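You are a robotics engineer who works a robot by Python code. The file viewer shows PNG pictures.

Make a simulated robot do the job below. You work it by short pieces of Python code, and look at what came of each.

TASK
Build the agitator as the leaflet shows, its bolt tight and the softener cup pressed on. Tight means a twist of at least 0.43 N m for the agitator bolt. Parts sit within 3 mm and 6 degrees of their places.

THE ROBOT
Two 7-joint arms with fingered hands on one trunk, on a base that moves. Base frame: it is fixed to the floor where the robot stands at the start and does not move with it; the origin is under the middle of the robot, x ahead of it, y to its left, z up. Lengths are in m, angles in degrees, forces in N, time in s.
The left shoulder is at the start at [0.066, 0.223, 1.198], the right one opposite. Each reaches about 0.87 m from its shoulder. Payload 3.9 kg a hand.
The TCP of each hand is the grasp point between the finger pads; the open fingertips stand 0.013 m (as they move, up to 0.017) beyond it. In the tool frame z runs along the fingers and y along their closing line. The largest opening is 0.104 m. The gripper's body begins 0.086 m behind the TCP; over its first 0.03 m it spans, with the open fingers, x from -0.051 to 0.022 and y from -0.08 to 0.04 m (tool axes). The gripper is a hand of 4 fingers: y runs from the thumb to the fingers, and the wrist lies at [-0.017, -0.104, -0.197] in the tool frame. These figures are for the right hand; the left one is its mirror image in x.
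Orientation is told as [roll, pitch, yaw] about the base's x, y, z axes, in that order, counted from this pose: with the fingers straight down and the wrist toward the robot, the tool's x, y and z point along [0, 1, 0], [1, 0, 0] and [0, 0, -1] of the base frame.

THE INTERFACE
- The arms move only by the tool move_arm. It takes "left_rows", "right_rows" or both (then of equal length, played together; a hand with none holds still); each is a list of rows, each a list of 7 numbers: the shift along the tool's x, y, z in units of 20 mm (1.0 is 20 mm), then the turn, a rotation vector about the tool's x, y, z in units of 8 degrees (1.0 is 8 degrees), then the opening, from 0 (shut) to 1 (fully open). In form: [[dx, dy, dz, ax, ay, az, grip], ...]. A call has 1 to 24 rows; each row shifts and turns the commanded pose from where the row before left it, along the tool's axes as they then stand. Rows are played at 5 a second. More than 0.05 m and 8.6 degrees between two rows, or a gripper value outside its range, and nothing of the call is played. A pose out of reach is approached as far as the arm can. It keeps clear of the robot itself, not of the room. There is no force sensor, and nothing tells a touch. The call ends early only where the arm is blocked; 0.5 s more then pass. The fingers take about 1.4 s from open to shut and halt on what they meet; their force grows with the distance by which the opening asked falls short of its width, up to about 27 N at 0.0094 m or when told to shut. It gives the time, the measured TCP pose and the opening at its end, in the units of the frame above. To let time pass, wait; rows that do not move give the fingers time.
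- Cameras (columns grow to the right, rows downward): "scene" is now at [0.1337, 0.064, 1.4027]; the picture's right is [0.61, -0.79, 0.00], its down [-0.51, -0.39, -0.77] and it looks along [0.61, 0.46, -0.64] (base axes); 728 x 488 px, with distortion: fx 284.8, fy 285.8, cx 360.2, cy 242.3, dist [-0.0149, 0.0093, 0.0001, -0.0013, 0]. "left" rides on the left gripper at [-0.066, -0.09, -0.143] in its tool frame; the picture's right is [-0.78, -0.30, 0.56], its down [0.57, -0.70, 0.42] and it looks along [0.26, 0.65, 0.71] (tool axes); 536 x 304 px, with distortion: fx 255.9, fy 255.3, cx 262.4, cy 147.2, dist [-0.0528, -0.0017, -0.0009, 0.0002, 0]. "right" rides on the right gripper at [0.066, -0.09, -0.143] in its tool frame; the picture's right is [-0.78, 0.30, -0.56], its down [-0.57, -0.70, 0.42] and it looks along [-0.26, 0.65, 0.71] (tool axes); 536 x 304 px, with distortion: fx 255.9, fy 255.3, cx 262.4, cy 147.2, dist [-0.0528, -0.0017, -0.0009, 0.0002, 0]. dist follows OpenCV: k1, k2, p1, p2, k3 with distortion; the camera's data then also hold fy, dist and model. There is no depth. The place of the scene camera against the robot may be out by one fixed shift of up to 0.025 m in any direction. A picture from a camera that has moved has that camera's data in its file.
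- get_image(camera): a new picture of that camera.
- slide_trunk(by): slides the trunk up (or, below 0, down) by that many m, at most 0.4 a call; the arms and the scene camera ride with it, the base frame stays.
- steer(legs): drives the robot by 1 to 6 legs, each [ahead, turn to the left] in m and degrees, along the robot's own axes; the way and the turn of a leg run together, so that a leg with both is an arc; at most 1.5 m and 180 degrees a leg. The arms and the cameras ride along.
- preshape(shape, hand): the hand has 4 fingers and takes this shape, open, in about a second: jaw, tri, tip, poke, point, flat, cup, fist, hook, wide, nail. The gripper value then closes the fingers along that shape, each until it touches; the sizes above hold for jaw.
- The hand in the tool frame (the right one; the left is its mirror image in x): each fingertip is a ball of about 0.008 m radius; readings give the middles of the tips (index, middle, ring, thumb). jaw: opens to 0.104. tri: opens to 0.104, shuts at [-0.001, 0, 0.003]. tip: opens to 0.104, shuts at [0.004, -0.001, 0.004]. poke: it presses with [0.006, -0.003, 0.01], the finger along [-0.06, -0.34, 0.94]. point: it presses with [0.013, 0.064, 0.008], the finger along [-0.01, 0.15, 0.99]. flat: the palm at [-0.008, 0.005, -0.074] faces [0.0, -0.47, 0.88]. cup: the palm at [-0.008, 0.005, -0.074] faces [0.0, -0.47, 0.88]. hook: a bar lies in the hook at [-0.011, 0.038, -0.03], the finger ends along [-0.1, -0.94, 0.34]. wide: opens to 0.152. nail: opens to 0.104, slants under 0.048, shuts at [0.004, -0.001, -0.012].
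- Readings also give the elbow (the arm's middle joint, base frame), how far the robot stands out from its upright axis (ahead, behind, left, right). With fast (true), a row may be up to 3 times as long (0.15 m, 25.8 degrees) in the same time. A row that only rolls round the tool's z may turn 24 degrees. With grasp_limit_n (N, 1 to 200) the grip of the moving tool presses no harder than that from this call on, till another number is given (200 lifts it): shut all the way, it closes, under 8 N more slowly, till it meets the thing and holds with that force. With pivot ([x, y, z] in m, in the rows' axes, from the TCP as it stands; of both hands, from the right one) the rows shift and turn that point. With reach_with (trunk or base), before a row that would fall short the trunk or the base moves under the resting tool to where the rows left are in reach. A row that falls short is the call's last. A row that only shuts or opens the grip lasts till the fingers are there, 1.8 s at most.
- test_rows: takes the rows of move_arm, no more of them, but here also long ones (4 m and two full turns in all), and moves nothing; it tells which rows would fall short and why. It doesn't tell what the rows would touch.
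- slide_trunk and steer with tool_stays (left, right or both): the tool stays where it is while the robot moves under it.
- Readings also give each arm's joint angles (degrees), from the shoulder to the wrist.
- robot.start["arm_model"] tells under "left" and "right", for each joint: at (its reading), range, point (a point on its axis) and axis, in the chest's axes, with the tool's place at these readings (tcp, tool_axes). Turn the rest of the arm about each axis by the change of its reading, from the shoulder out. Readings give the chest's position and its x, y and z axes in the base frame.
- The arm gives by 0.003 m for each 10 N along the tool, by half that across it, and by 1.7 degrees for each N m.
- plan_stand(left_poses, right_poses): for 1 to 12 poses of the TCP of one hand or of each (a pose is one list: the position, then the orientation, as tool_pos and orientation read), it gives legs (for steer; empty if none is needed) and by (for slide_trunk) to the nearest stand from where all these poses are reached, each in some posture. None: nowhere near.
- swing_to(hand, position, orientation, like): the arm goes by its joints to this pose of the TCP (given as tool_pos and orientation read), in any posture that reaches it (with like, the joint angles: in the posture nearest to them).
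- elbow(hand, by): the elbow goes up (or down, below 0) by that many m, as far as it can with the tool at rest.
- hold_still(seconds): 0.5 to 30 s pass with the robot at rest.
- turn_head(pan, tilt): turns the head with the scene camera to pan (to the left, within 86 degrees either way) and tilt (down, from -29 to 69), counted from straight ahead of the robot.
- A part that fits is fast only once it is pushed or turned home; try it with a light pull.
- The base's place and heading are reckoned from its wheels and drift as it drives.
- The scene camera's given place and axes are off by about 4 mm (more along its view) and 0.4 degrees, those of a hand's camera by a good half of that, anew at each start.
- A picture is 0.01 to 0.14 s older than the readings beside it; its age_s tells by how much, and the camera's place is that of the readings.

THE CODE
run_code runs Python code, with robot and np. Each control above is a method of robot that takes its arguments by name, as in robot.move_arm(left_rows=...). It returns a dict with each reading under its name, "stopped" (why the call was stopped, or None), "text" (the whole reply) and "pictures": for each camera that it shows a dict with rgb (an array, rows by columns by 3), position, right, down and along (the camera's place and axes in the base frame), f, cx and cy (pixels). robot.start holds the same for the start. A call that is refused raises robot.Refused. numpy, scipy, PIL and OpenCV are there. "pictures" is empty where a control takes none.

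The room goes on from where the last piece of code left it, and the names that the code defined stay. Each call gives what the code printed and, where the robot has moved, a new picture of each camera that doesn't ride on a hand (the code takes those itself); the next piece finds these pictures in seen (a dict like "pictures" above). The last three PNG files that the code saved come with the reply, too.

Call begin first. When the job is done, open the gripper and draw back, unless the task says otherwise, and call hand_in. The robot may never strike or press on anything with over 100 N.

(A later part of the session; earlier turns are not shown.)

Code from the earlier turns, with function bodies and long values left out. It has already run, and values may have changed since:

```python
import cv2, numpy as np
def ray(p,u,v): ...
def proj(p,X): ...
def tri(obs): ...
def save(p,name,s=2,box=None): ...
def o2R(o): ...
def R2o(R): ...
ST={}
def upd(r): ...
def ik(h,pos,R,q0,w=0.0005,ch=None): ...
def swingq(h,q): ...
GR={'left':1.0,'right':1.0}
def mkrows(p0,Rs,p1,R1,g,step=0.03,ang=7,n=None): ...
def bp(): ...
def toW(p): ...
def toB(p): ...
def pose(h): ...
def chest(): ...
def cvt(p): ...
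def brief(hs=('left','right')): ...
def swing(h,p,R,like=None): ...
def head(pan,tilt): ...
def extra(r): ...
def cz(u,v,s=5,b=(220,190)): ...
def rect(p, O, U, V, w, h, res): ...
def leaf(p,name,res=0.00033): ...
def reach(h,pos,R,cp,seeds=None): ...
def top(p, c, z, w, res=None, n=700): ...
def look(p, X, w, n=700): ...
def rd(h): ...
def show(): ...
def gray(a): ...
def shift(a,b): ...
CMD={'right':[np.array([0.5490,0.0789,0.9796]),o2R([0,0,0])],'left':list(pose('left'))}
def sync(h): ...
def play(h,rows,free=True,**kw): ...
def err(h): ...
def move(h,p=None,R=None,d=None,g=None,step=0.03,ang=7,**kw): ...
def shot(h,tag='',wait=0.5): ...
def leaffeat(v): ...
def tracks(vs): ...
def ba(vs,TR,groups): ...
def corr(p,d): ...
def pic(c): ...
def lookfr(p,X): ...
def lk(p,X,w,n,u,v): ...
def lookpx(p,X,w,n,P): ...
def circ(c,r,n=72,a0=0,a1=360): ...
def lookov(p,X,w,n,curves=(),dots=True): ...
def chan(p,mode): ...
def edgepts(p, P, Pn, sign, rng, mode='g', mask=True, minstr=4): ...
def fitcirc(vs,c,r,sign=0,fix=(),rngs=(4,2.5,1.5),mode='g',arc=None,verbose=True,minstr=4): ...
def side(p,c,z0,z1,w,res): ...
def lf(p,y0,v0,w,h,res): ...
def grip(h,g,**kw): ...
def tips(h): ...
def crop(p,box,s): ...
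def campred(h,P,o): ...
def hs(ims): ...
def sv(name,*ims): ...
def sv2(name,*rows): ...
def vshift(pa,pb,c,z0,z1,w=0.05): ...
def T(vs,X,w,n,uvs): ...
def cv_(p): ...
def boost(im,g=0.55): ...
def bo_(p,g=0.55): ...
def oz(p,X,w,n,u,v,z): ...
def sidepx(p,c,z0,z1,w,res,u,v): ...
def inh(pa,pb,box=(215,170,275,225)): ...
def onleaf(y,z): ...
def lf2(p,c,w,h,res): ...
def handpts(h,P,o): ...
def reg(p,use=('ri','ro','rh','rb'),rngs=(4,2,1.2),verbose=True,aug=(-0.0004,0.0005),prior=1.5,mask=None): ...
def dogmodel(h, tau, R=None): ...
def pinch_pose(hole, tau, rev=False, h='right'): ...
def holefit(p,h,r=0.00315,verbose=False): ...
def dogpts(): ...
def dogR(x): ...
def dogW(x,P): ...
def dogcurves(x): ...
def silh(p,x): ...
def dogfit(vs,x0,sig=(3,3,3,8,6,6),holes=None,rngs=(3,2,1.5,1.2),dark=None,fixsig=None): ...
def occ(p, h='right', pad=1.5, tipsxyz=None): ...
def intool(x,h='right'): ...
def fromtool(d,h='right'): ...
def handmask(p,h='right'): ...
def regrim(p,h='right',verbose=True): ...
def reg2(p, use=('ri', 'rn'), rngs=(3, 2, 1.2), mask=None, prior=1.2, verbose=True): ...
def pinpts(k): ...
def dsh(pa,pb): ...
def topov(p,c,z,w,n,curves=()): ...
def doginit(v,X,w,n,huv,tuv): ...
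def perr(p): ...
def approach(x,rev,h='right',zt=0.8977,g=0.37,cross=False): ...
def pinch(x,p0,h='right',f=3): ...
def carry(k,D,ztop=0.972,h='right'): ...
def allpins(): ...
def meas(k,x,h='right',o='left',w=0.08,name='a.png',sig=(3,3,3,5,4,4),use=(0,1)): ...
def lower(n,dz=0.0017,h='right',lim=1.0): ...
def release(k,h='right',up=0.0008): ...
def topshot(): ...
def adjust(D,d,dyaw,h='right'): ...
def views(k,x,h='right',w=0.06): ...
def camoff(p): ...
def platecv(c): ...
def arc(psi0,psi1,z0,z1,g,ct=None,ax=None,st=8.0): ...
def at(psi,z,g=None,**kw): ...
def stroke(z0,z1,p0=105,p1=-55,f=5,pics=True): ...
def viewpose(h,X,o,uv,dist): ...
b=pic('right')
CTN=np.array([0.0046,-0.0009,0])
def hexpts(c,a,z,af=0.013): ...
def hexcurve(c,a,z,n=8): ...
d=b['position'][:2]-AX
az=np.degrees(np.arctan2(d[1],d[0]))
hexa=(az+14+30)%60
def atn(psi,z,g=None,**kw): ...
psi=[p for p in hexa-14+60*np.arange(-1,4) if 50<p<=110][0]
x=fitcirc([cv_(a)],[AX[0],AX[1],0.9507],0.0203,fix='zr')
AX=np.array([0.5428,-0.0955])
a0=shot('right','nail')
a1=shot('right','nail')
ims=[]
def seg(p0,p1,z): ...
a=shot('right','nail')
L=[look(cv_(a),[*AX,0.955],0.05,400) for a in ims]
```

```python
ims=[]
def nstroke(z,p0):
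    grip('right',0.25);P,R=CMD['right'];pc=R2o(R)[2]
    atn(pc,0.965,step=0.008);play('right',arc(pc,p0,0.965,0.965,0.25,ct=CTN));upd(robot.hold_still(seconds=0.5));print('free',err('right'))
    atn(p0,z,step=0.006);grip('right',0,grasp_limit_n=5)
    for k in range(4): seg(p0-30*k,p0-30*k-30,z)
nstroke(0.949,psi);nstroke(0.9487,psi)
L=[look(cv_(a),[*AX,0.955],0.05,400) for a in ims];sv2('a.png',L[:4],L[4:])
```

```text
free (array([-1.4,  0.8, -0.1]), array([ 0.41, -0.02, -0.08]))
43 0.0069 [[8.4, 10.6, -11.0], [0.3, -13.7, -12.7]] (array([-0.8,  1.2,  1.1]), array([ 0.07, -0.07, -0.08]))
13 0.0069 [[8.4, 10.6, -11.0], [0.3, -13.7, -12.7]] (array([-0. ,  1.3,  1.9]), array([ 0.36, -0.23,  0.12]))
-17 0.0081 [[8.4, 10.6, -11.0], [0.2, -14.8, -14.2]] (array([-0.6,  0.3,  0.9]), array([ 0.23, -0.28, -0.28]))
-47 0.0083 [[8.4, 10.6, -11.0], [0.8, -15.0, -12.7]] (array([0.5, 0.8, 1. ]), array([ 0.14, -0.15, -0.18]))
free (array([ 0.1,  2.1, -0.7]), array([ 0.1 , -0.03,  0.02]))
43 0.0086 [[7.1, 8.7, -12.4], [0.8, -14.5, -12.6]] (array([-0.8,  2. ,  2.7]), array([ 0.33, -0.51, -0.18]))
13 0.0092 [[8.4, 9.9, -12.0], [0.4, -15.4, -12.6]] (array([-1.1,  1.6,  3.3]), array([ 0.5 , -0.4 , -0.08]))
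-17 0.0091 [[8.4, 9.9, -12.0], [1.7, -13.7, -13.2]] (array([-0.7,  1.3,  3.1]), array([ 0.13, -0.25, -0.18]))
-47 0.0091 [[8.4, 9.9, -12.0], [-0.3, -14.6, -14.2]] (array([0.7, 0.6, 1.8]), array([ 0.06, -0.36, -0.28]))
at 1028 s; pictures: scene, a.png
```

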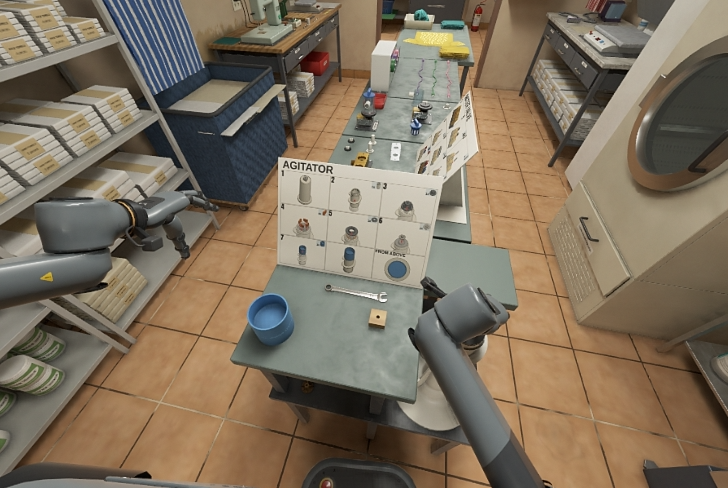

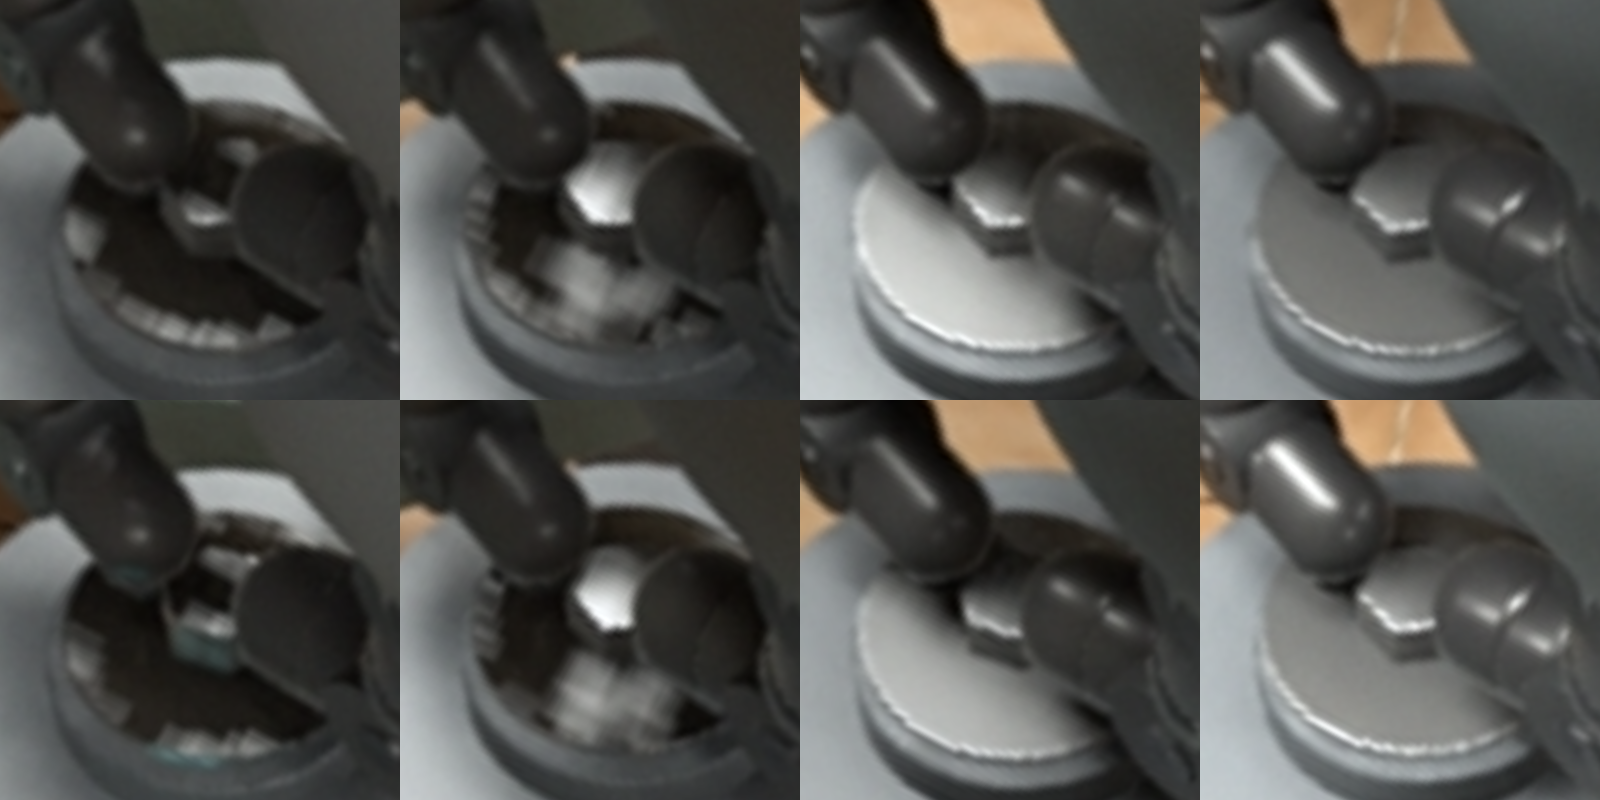

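```python
grip('right',0.25);atn(psi-120,0.985,step=0.008);a_=shot('right','hex');print(err('right'))
move('right',[0.60,-0.14,1.02],[0,-20,10]);print(err('right'))
move('right',[0.64,-0.18,1.02],[0,-45,30]);print(err('right'))
move('right',[0.6295,-0.156,0.954],[0,-52,30]);b2=shot('right','gap');print(err('right'))
sv2('a.png',[side(b,AX,0.93,0.962,0.07,0.00006)],[side(b2,AX,0.93,0.962,0.07,0.00006)])
sv('b.png',top(a_,AX,0.956,0.05))
```

```text
(array([-1.3, -0.1,  0.3]), array([ 0.28, -0.15,  0.02]))
(array([-0.3,  0.8,  0.6]), array([-0.04, -0.31,  0.07]))
(array([-0.3,  0.7,  0.7]), array([-0.05,  0.09,  0.1 ]))
(array([0.8, 1. , 1.7]), array([0.21, 0.12, 0.12]))
at 1037 s; pictures: scene, a.png, b.png
```

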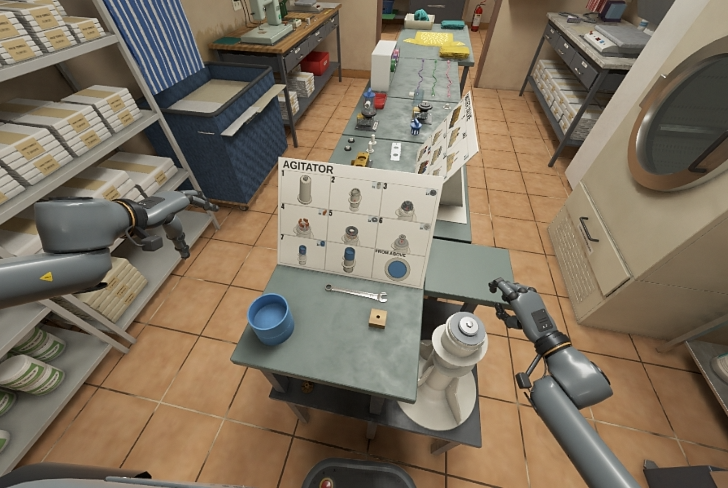

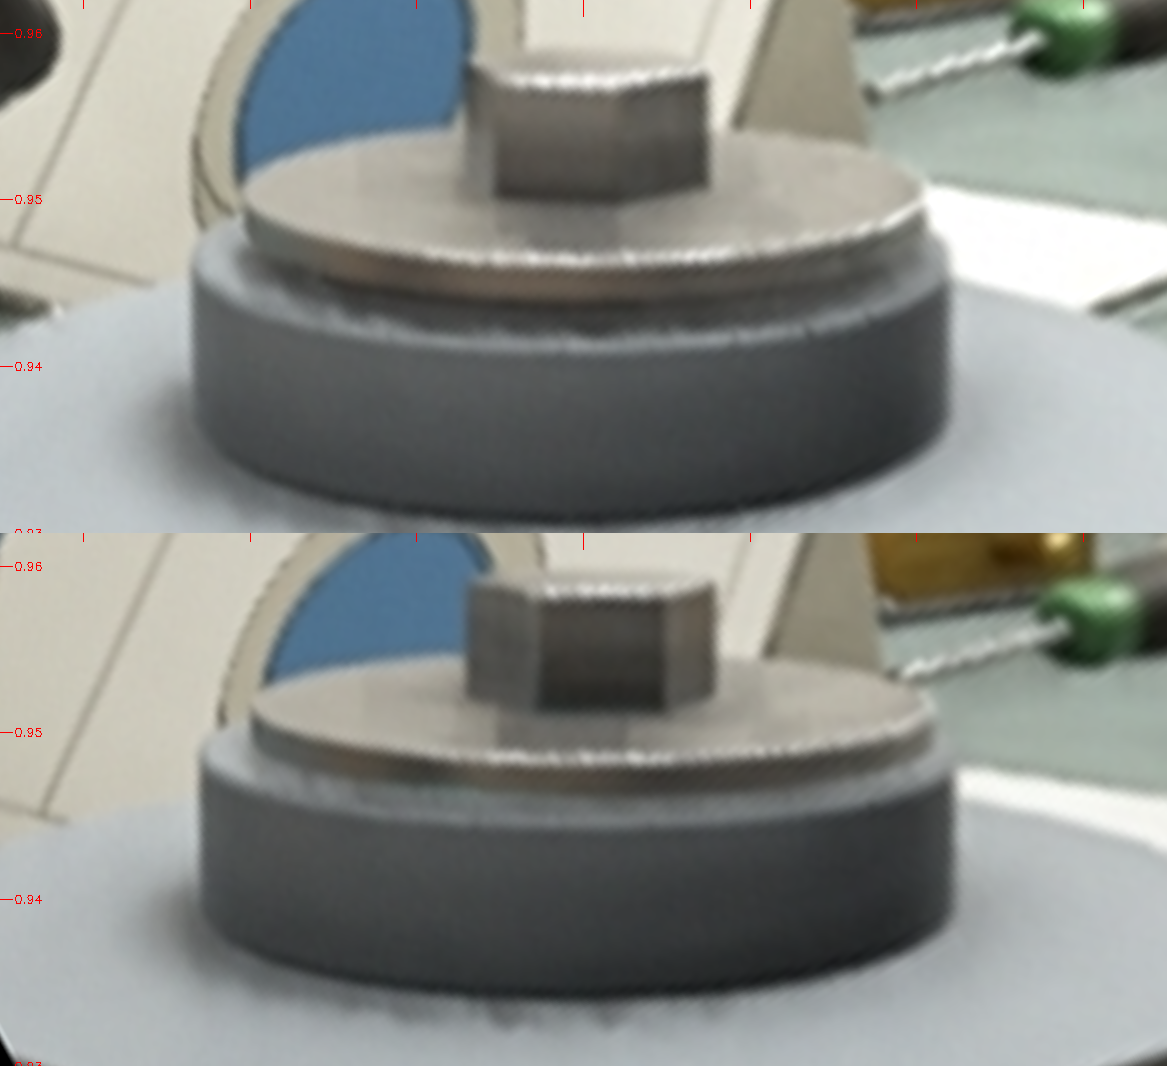

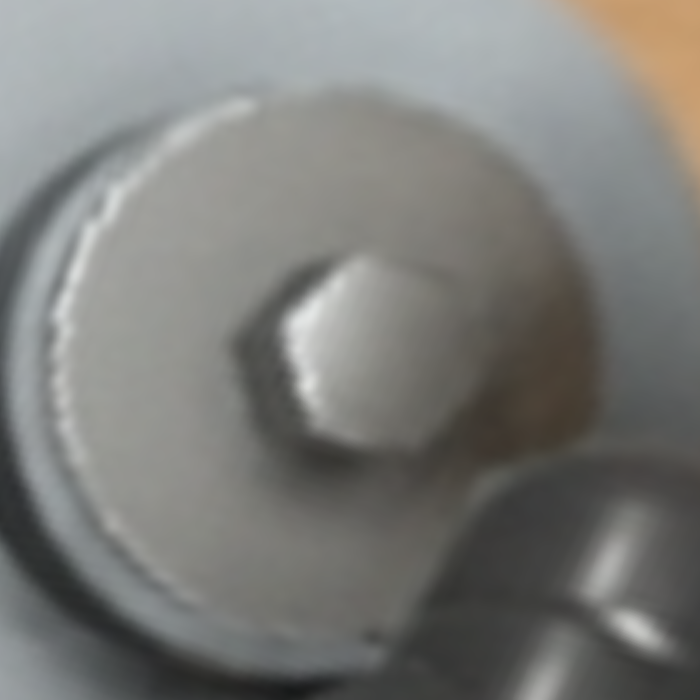

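```python
d=b2['position'][:2]-AX;az=np.degrees(np.arctan2(d[1],d[0]));hexa=(az+6)%60;print(az,hexa)
move('right',[0.64,-0.18,1.03],[0,-45,30]);move('right',[0.58,-0.05,1.05],[0,-5,10])
WV=[]
for P,o in [([0.59,0.06,0.96],[0,0,10]),([0.595,0.15,0.935],[0,0,0]),([0.59,0.20,0.935],[0,0,10]),([0.58,0.20,0.935],[0,0,50])]:
    move('right',P,o);WV.append(shot('right','wrench'));print(err('right'))
sv2('a.png',[crop(v,(0,0,536,304),1.5) for v in WV[:2]],[crop(v,(0,0,536,304),1.5) for v in WV[2:]])
def wtop(v,z=0.884): return rect(v,[0.645,0.29,z],[0,-1,0],[-1,0,0],0.21,0.055,0.00014)
sv2('b.png',*[[wtop(cv_(v))] for v in WV])
```

```text
-136.43225256204204 49.56774743795796
(array([-0.7,  1.8, -0.6]), array([0.2 , 0.03, 0.1 ]))
(array([-1.2,  1.4,  1.5]), array([ 0.2,  0.1, -0. ]))
(array([-1.6,  0.1,  0.8]), array([-0. , -0. ,  0.2]))
(array([-0.5,  1.1,  0.5]), array([ 0.22, -0.05,  0.  ]))
at 1048 s; pictures: scene, a.png, b.png
```

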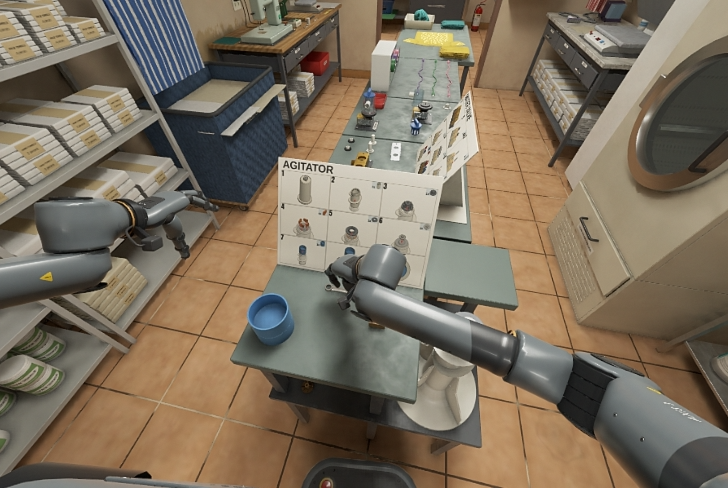

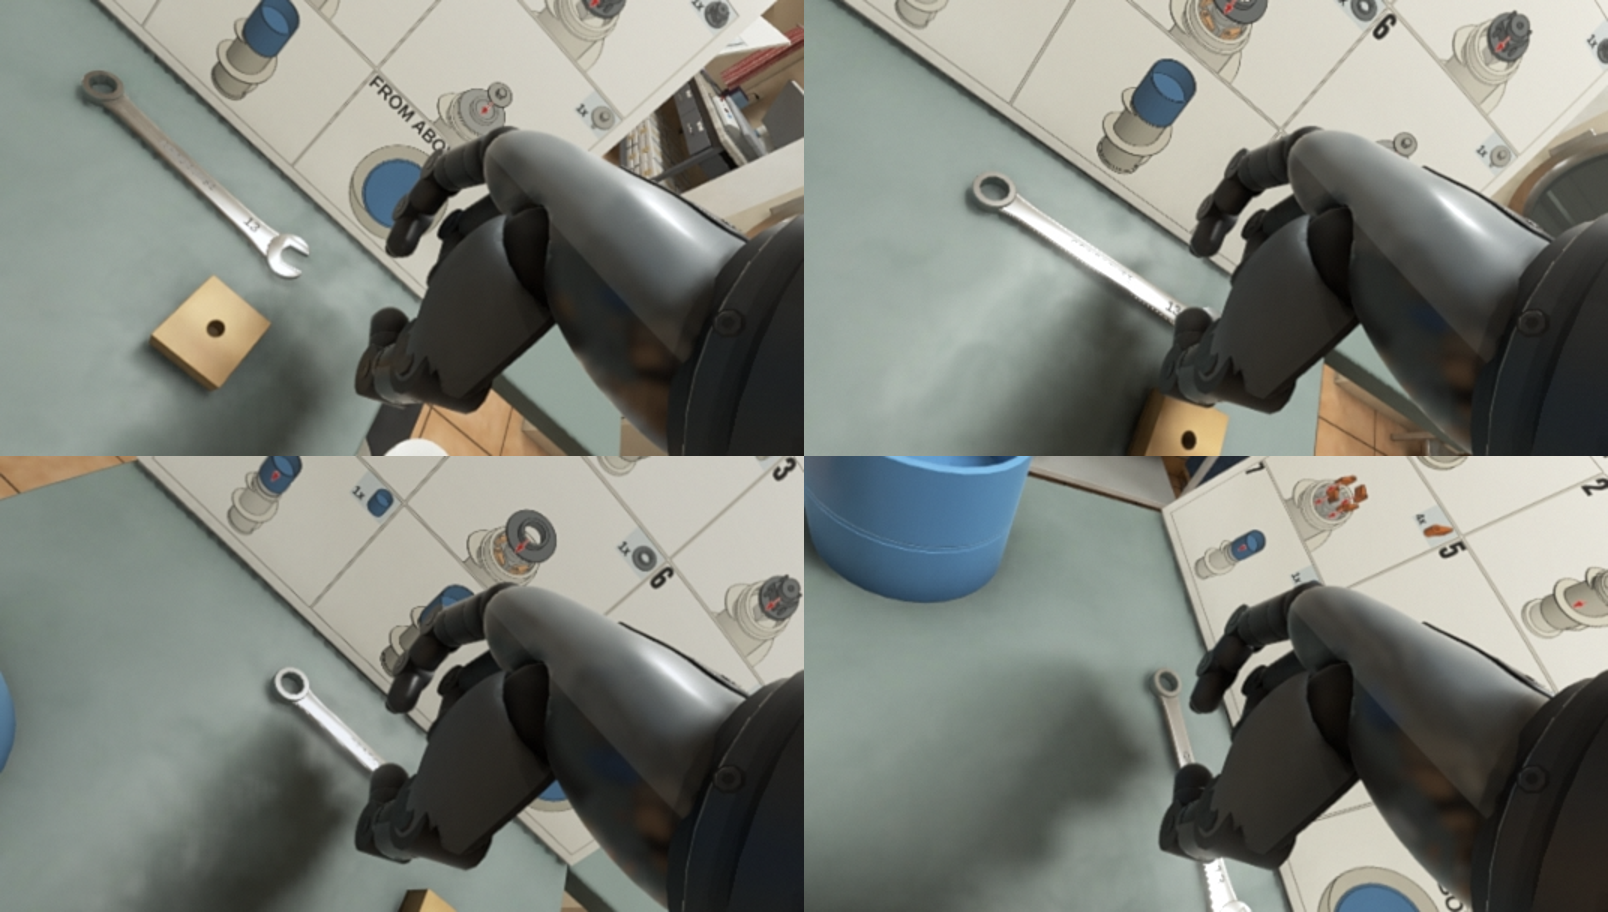

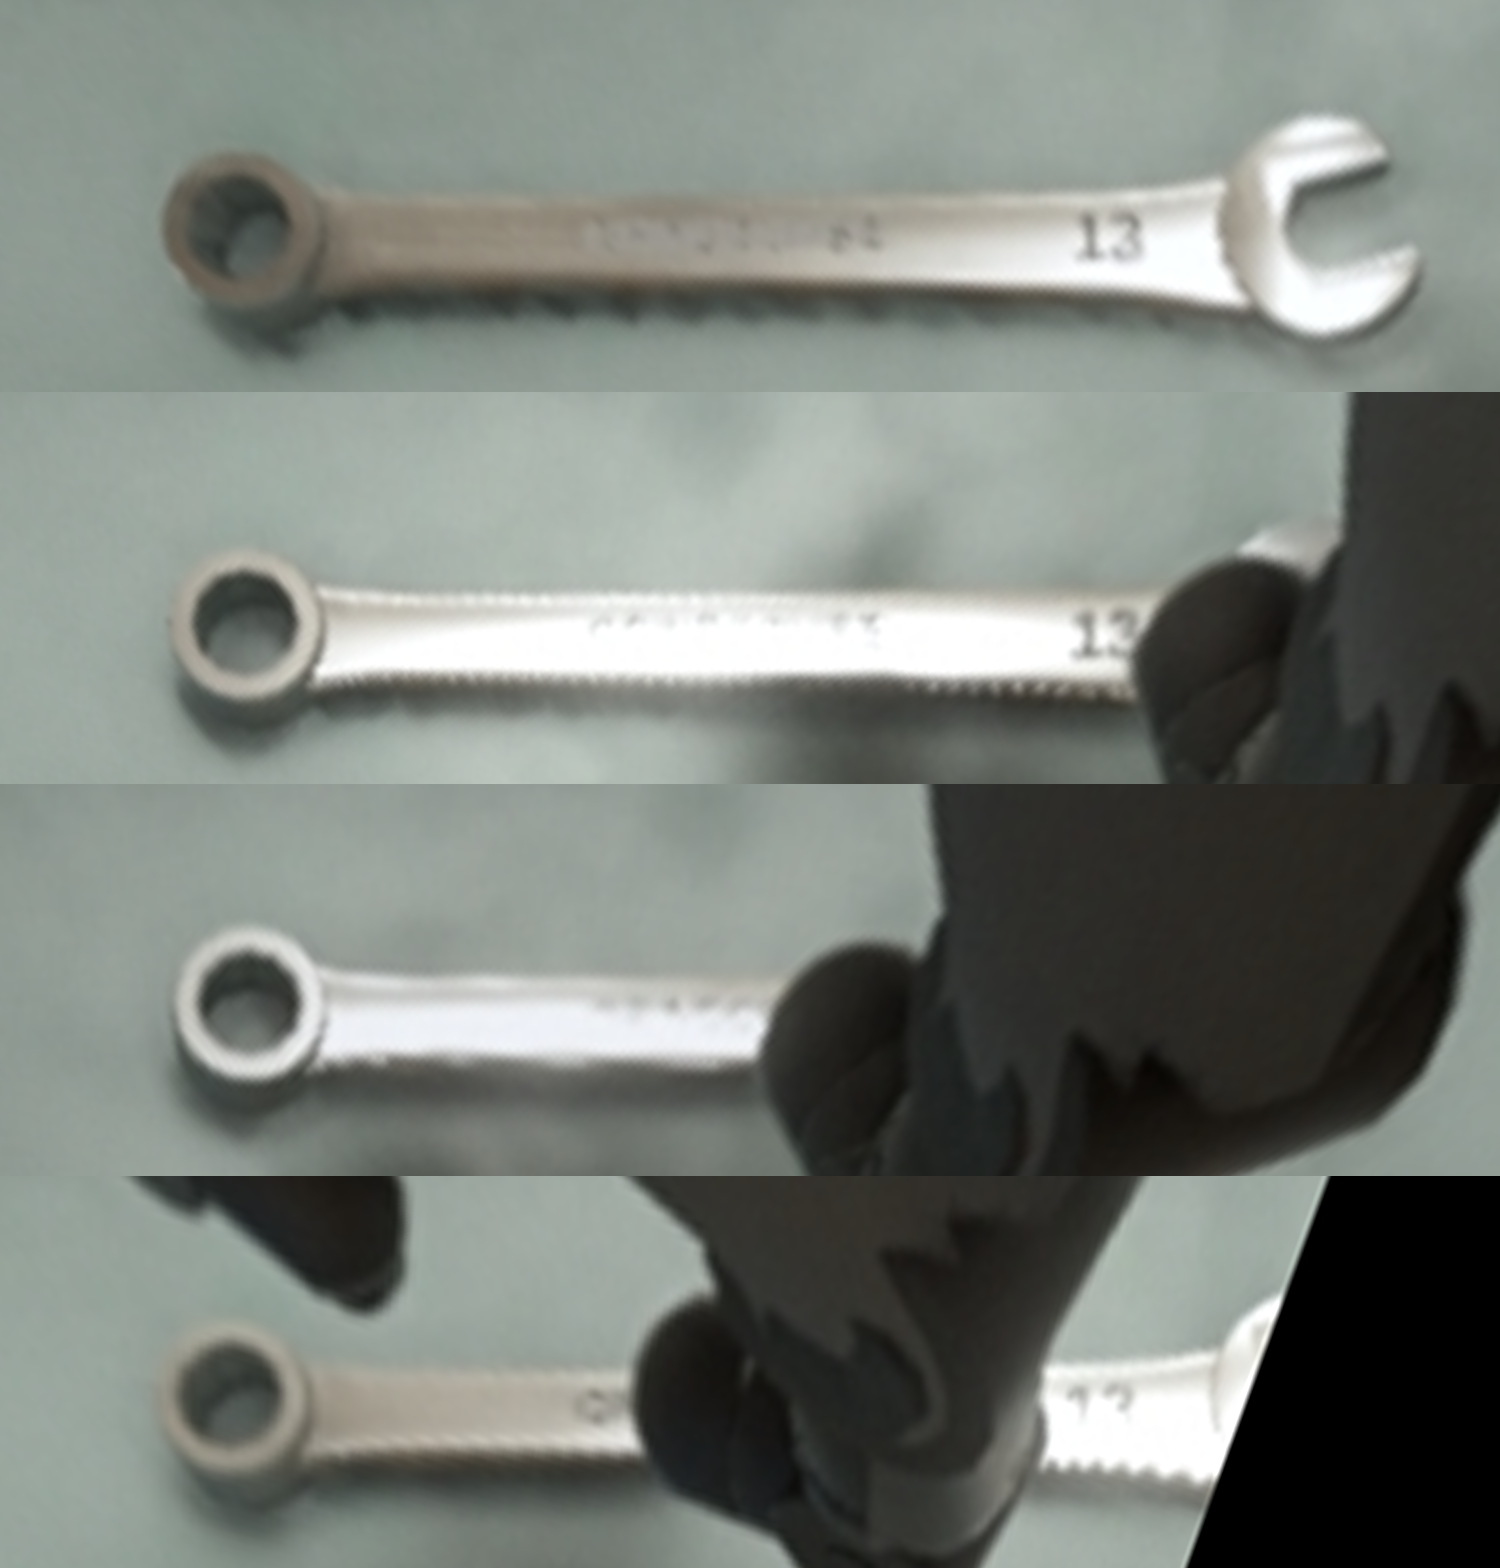

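```python
CMD['right'][0]=CMD['right'][0]+np.array([-0.0005,0.0008,0.0005])
for v in WV: v['cmd'][0]=v['cmd'][0]+np.array([-0.0005,0.0008,0.0005])
vs=[cv_(v) for v in WV]
X0=[0.611,0.2555,0.887]
obs=[]
for v,uv,k in zip(WV,[(238,229),(246,627),(250,1005),(233,1398)],range(4)):
    X=np.array([0.645-(uv[1]-392*k+.5)*0.00014,0.29-(uv[0]+.5)*0.00014,0.884])+np.array([-0.0005,0.0008,0.0005])
    u=proj(cv_(v),X);obs.append((cv_(v),u[0],u[1]))
print(tri(obs))
X0=tri(obs)[0]
x=fitcirc(vs,X0,0.0073,sign=0,rngs=(1.5,1.2))
sv2('a.png',[lookov(v,X0,0.045,400,[circ(x[:3],x[3],24)]) for v in vs],[look(v,[0.611,0.2,0.885],0.06,400) for v in vs[:2]]+[look(vs[0],[0.611,0.11,0.885],0.06,400)])
```

```text
(array([0.6104, 0.2557, 0.8881]), [0.0006, 0.0008, 0.0006, 0.0008])
circ [0.6113 0.2559 0.887  0.0072] med res px 0.42 n 249
at 1048 s; pictures: a.png
```

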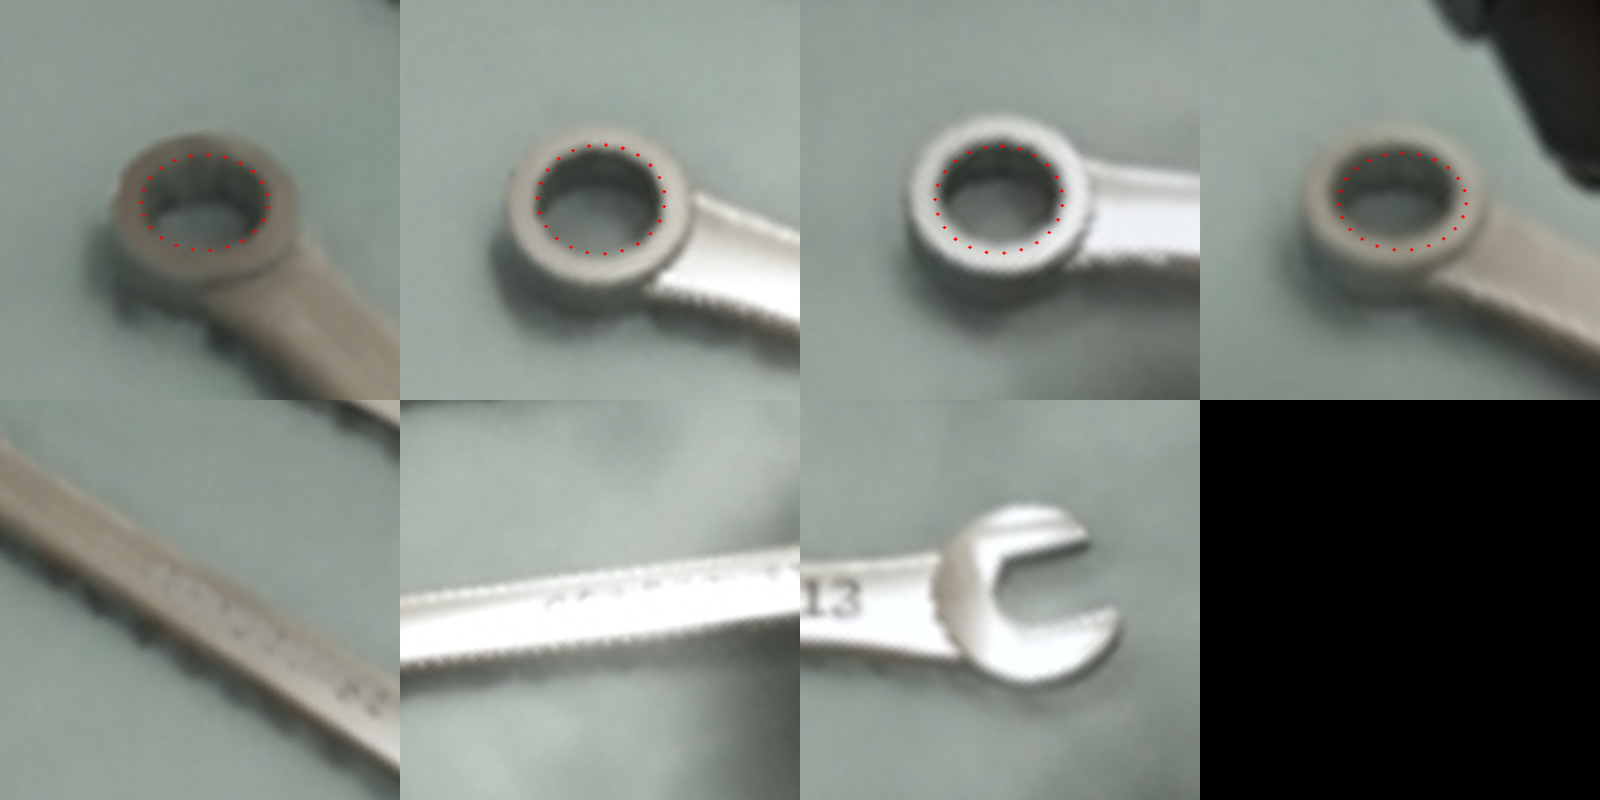

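```python
WR0=dict(ring=np.array([0.6106,0.2558]),open=np.array([0.611,0.104]))
move('right',[0.595,0.176,0.96],[0,0,0])
upd(robot.preshape(shape='tri',hand='right'));GR['right']=1
for g in [0.12,0.27]:
    grip('right',g,grasp_limit_n=10);upd(robot.hold_still(seconds=0.5));print(g,ST['right_finger_gap'],(tips('right')*1e3).round(1).tolist())
move('right',[0.610,0.176,0.92],[0,0,0],step=0.015);a0=shot('right','wr');print(err('right'))
move('right',[0.610,0.176,0.899],step=0.008);a1=shot('right','wr');print(err('right'))
sv('a.png',*[look(cv_(a),[0.61,0.18,0.89],0.08,700) for a in (a0,a1)]);save(a1,'b.png',2)
```

```text
0.12 0.0134 [[8.1, 14.2, 4.3], [-10.4, 13.4, 4.2], [-29.5, -7.3, -54.6], [0.8, -15.5, 2.9]]
0.27 0.0289 [[9.1, 22.1, 3.7], [-11.1, 21.4, 4.0], [-29.5, -7.3, -54.6], [0.2, -23.2, 3.1]]
(array([0.8, 0. , 0.7]), array([0.3, 0.3, 0.2]))
(array([-0.5, -0.4, -0.4]), array([0.3, 0.3, 0.2]))
at 1058 s; pictures: scene, a.png, b.png
```

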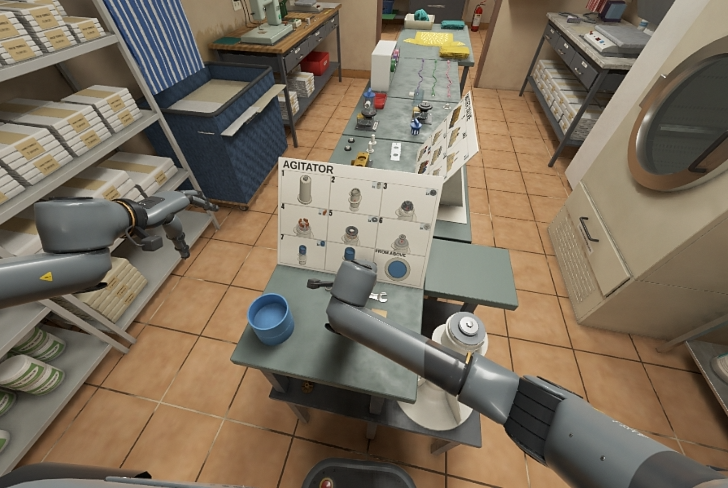

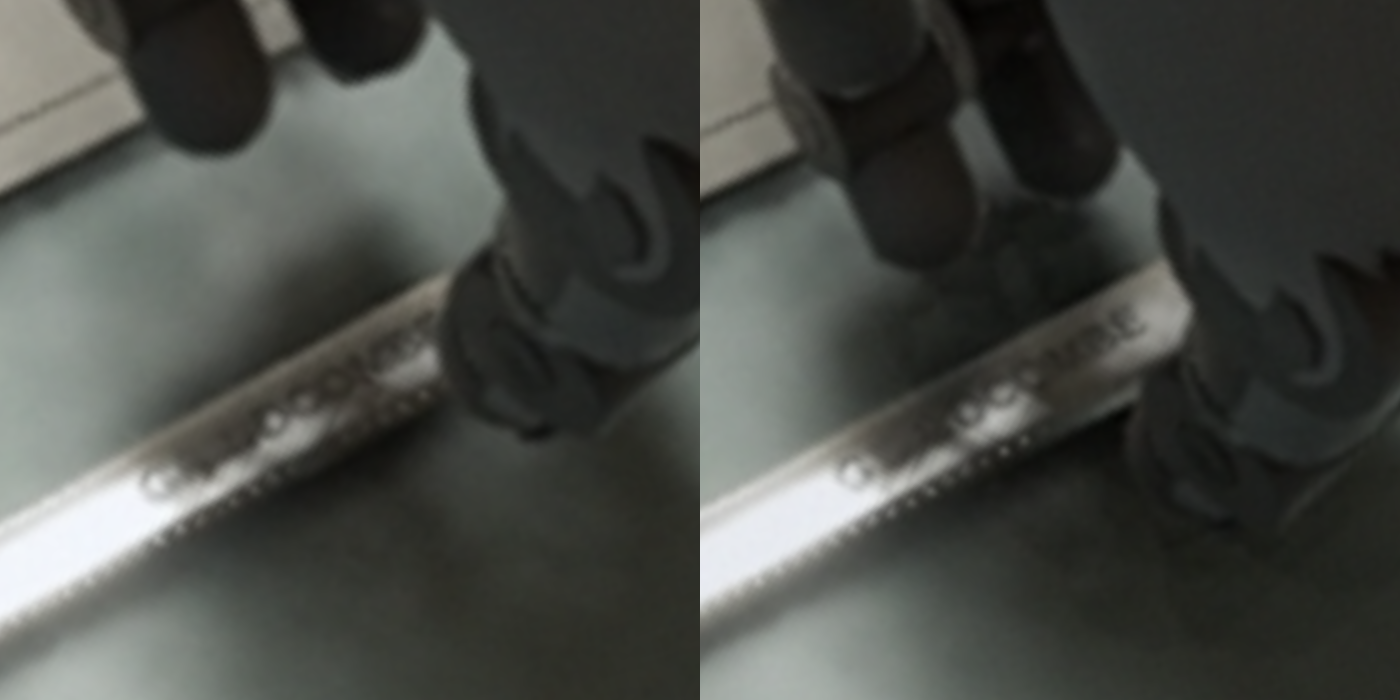

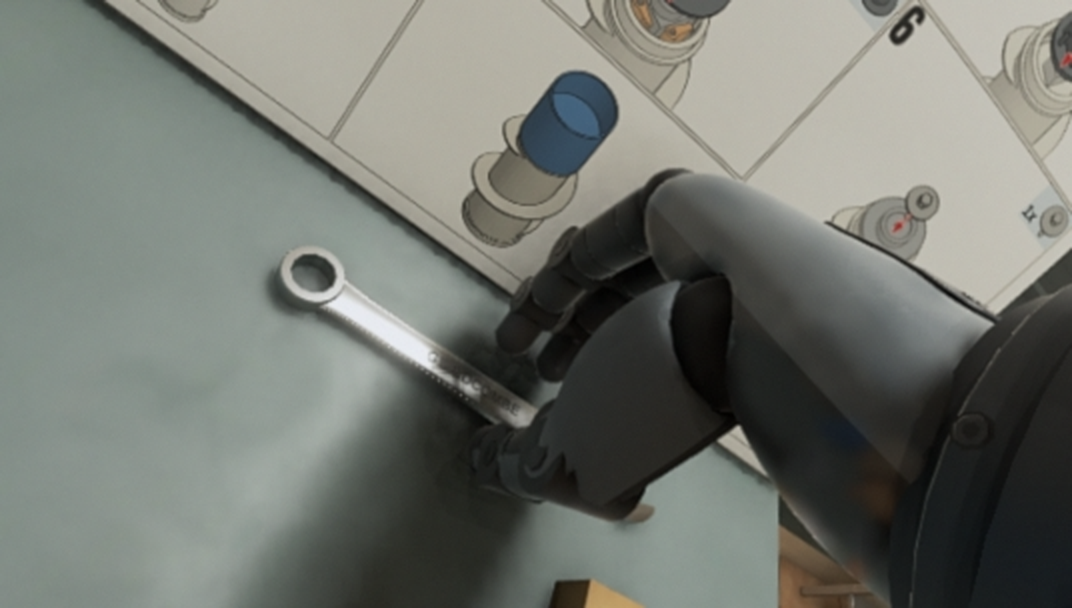

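```python
PW=-2.4
def st_(tag=''):
    print(tag,'gap',ST['right_finger_gap'],(tips('right')[[0,1,3]]*1e3).round(1).tolist(),err('right'))
move('right',[0.610,0.176,0.896],[0,PW,0],step=0.008);upd(robot.hold_still(seconds=0.5));st_()
move('right',[0.610,0.176,0.892],step=0.004);w0=shot('right','wr');st_('down')
grip('right',0,grasp_limit_n=10);w1=shot('right','wr');st_('closed')
move('right',d=[0,0,0.006],step=0.003);w2=shot('right','wr');st_('lift')
sv2('a.png',[crop(a,(120,100,300,260),4) for a in (w0,w1)],[crop(w2,(120,100,300,260),4)])
```

```text
gap 0.0289 [[9.1, 22.1, 3.7], [-11.1, 21.4, 4.0], [0.2, -23.2, 3.1]] (array([ 0.8,  0.1, -1.7]), array([-0.1, -0.1,  0.3]))
down gap 0.028 [[9.1, 22.1, 3.7], [-11.1, 21.4, 4.0], [-0.3, -22.5, 3.9]] (array([-1.1,  0.2,  1.4]), array([ 0. , -0. ,  0.3]))
closed gap 0.0003 [[6.8, 6.2, 3.3], [-10.7, 7.6, 3.9], [-0.6, -6.6, 2.3]] (array([-0.7,  0.1,  3.5]), array([ 0.1, -0.2,  0.3]))
lift gap 0.002 [[7.3, 4.7, 3.0], [-10.7, 7.6, 3.9], [-0.6, -6.6, 2.3]] (array([-0.6, -0.6,  0.2]), array([-0.2 , -0.1 ,  0.39]))
at 1064 s; pictures: scene, a.png
```

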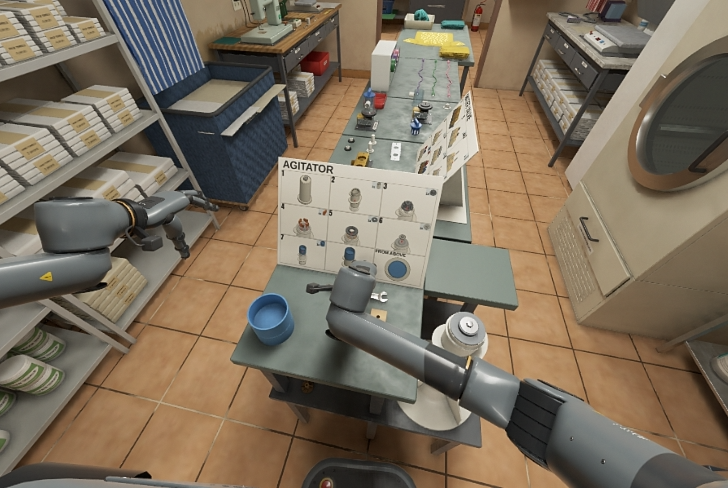

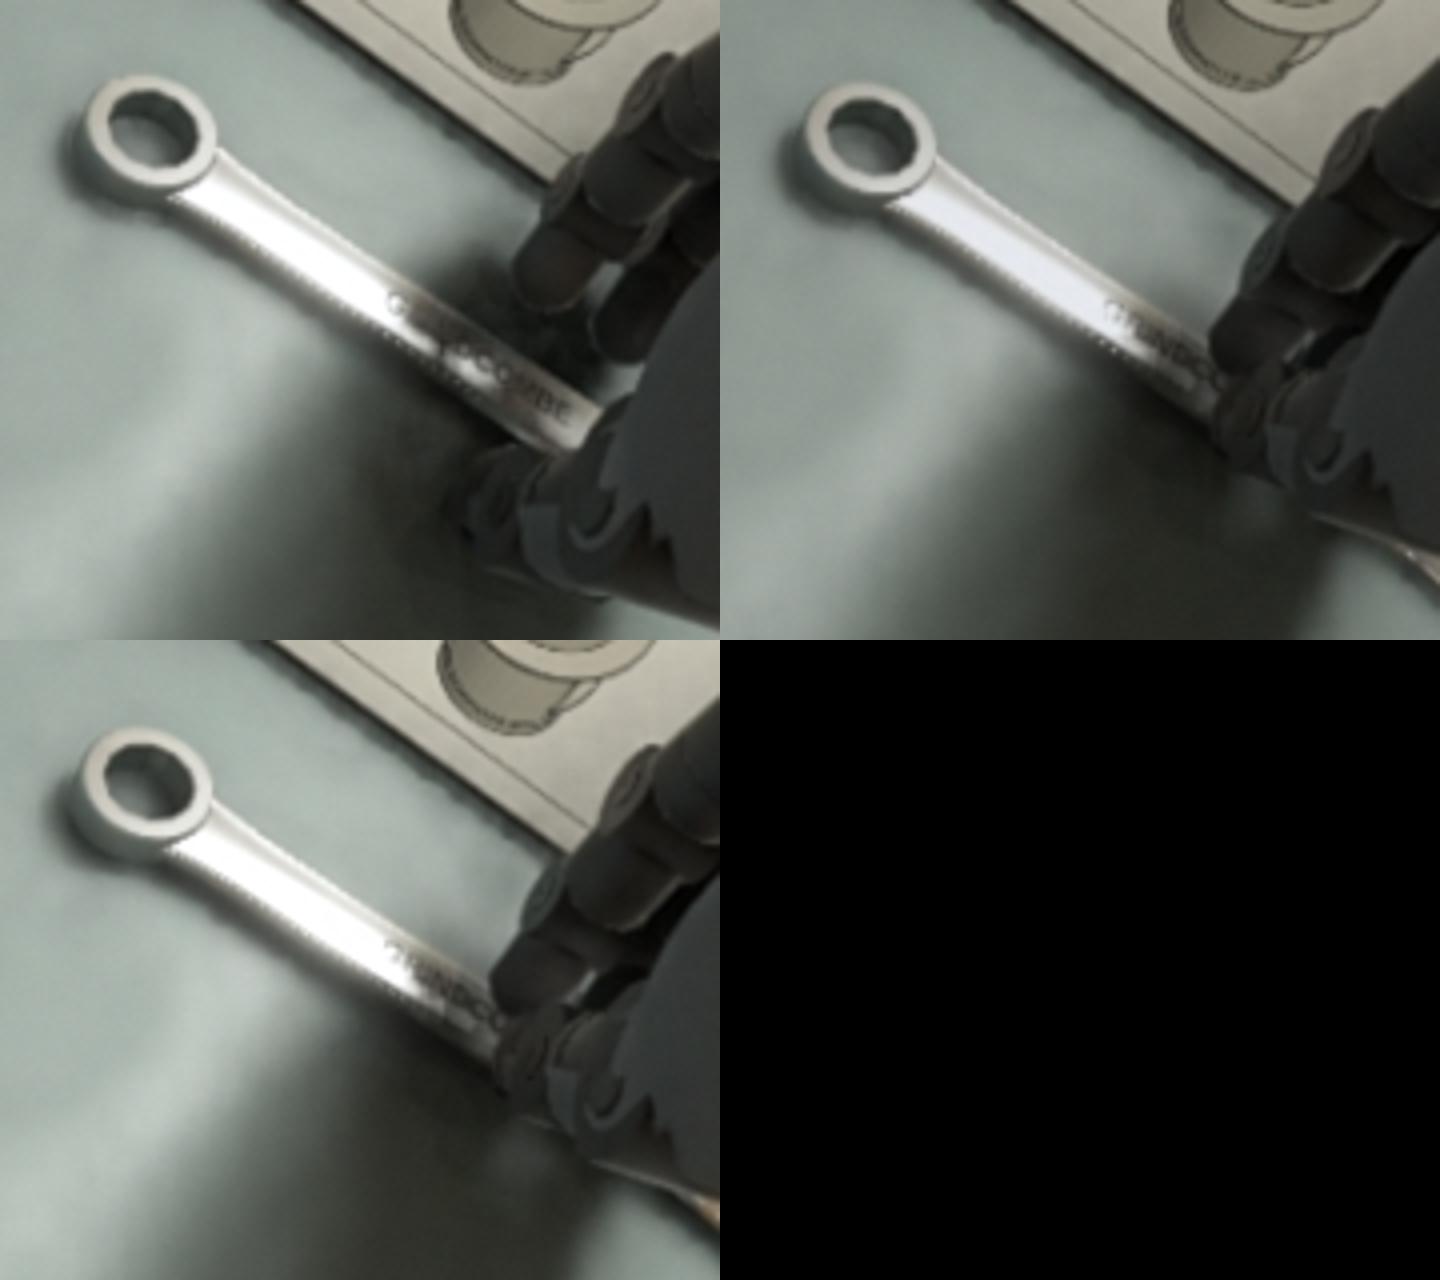

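```python
move('right',d=[0,0,0.006],step=0.003);grip('right',0.27);move('right',[0.605,0.176,0.935],[0,0,-12])
upd(robot.preshape(shape='nail',hand='right'));GR['right']=1
grip('right',0.24,grasp_limit_n=5)
Rw=o2R([0,0,-12]);GW=np.array([0.610,0.175])
move('right',np.r_[GW,0.905]-Rw@CTN,Rw,step=0.015);a0=shot('right','wr');st_()
move('right',np.r_[GW,0.885]-Rw@CTN,Rw,step=0.008);a1=shot('right','wr');st_()
sv2('b.png',[wtop(cv_(a0))],[wtop(cv_(a1))]);save(a1,'a.png',2)
```

```text
gap 0.0244 [[9.7, 19.4, -12.2], [-11.0, -3.1, -46.6], [0.8, -20.9, -13.6]] (array([ 0.6, -0.5,  2.3]), array([ 0.16,  0.27, -0.  ]))
 gap 0.0244 [[9.7, 19.4, -12.2], [-11.0, -3.1, -46.6], [0.8, -20.9, -13.6]] (array([-0.6,  0.3,  2.1]), array([ 0.16,  0.27, -0.  ]))
at 1073 s; pictures: scene, b.png, a.png
```

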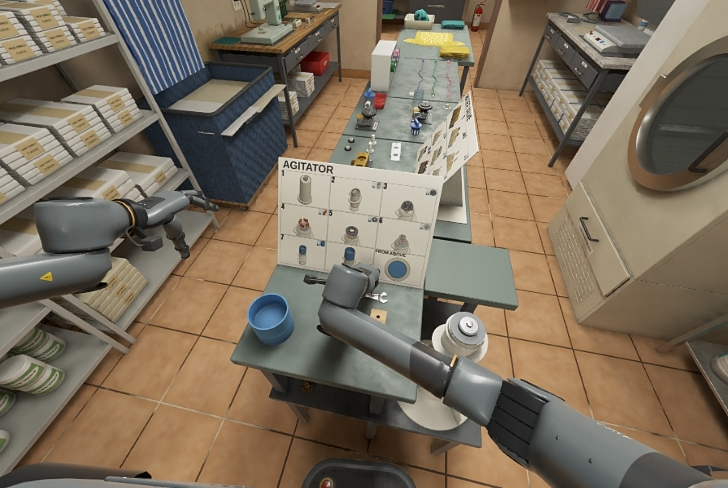

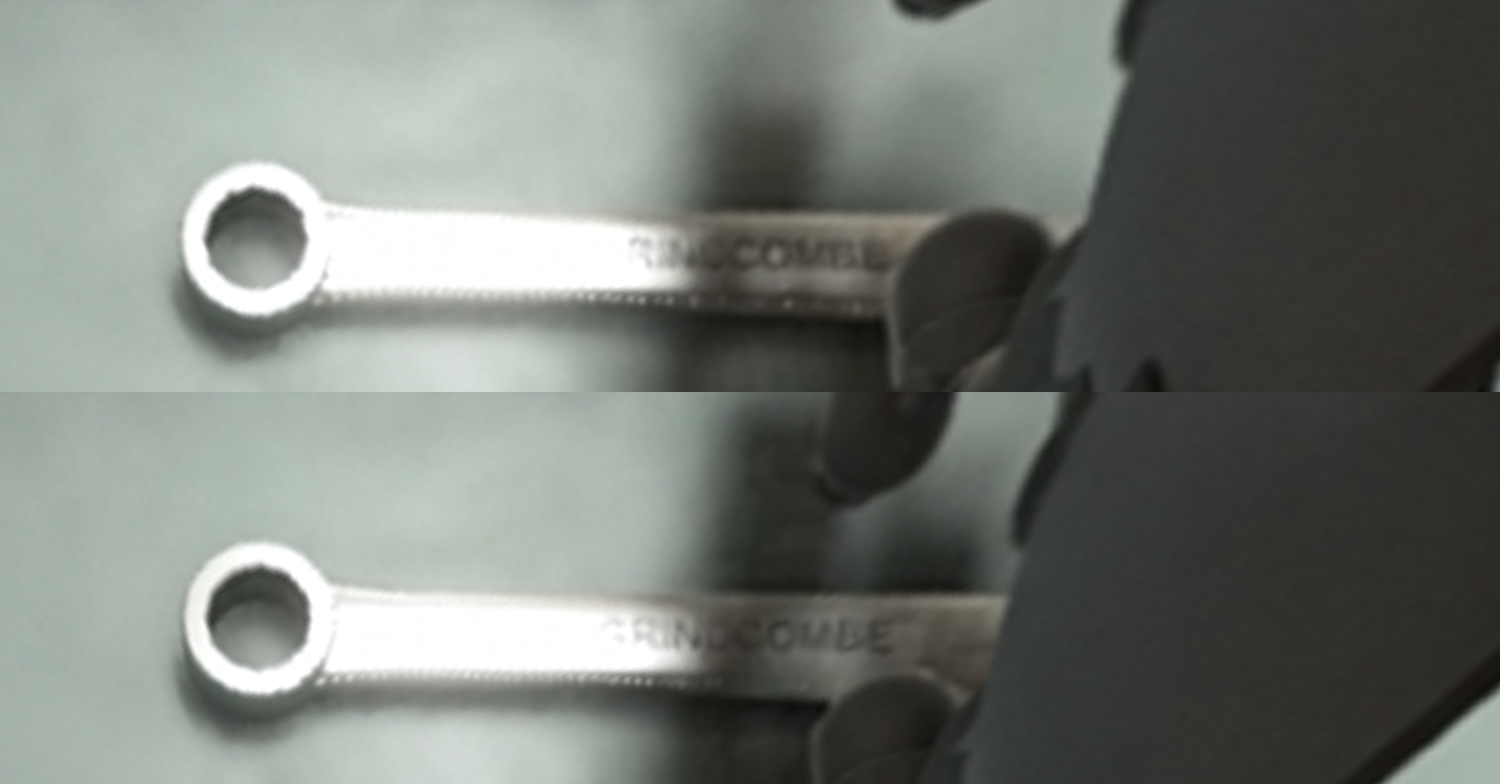

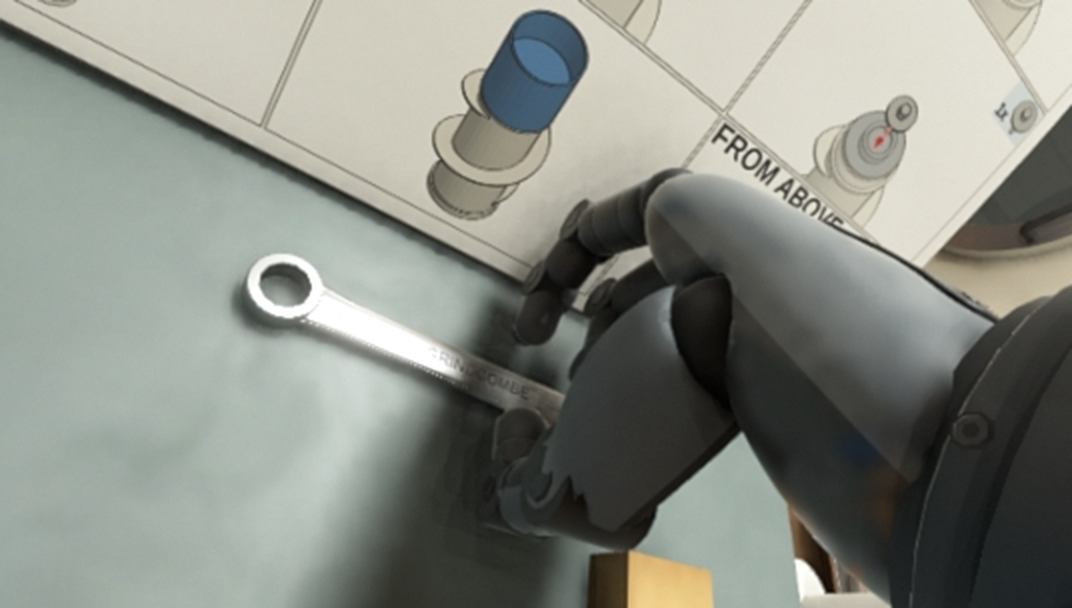

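```python
def gray(p): return cv2.cvtColor(np.ascontiguousarray(p['rgb']),cv2.COLOR_RGB2GRAY).astype(np.float32)
def track(p,q,uv,r=14):
    # sub-pixel shift of the patch round uv from p to q
    A=gray(p);B=gray(q);u,v=int(round(uv[0])),int(round(uv[1]))
    Tm=A[v-r:v+r+1,u-r:u+r+1];m=14
    v0=max(0,v-r-m);u0=max(0,u-r-m)
    res=cv2.matchTemplate(B[v0:v+r+m+1,u0:u+r+m+1],Tm,cv2.TM_CCOEFF_NORMED);_,mx,_,loc=cv2.minMaxLoc(res)
    M=np.array([[1,0,u0+loc[0]],[0,1,v0+loc[1]]],np.float32)
    try: c,M=cv2.findTransformECC(Tm,B,M,cv2.MOTION_TRANSLATION,(3,60,1e-5),None,1)
    except Exception as e: c=-1
    return np.array([M[0,2]-(u-r),M[1,2]-(v-r)]),round(float(c),3)
prev=a1
for z in [0.882,0.880,0.878,0.8765]:
    move('right',np.r_[GW,z]-Rw@CTN,Rw,step=0.003);a=shot('right','wr');print(z,track(a1,a,(143,144),18),err('right')[0],(tips('right')[[0,3]]*1e3).round(1).tolist())
w0=a
```

```text
0.882 (array([ 1.657 , -2.7547], dtype=float32), 0.987) [ 0.1  0.1 -0. ] [[9.7, 19.4, -12.2], [0.8, -20.9, -13.6]]
0.88 (array([ 0.8632, -4.6677], dtype=float32), 0.976) [ 0.7 -0.8  0.7] [[9.7, 19.4, -12.2], [0.8, -20.9, -13.6]]
0.878 (array([ 1.5261, -5.2891], dtype=float32), 0.971) [ 0.7 -0.1  1.3] [[9.7, 19.4, -12.2], [0.8, -20.9, -13.6]]
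0.8765 (array([ 3.3068, -7.9028], dtype=float32), 0.959) [-0.2 -0.4  0.8] [[9.7, 19.4, -12.2], [0.8, -20.9, -13.6]]
at 1077 s; pictures: scene
```

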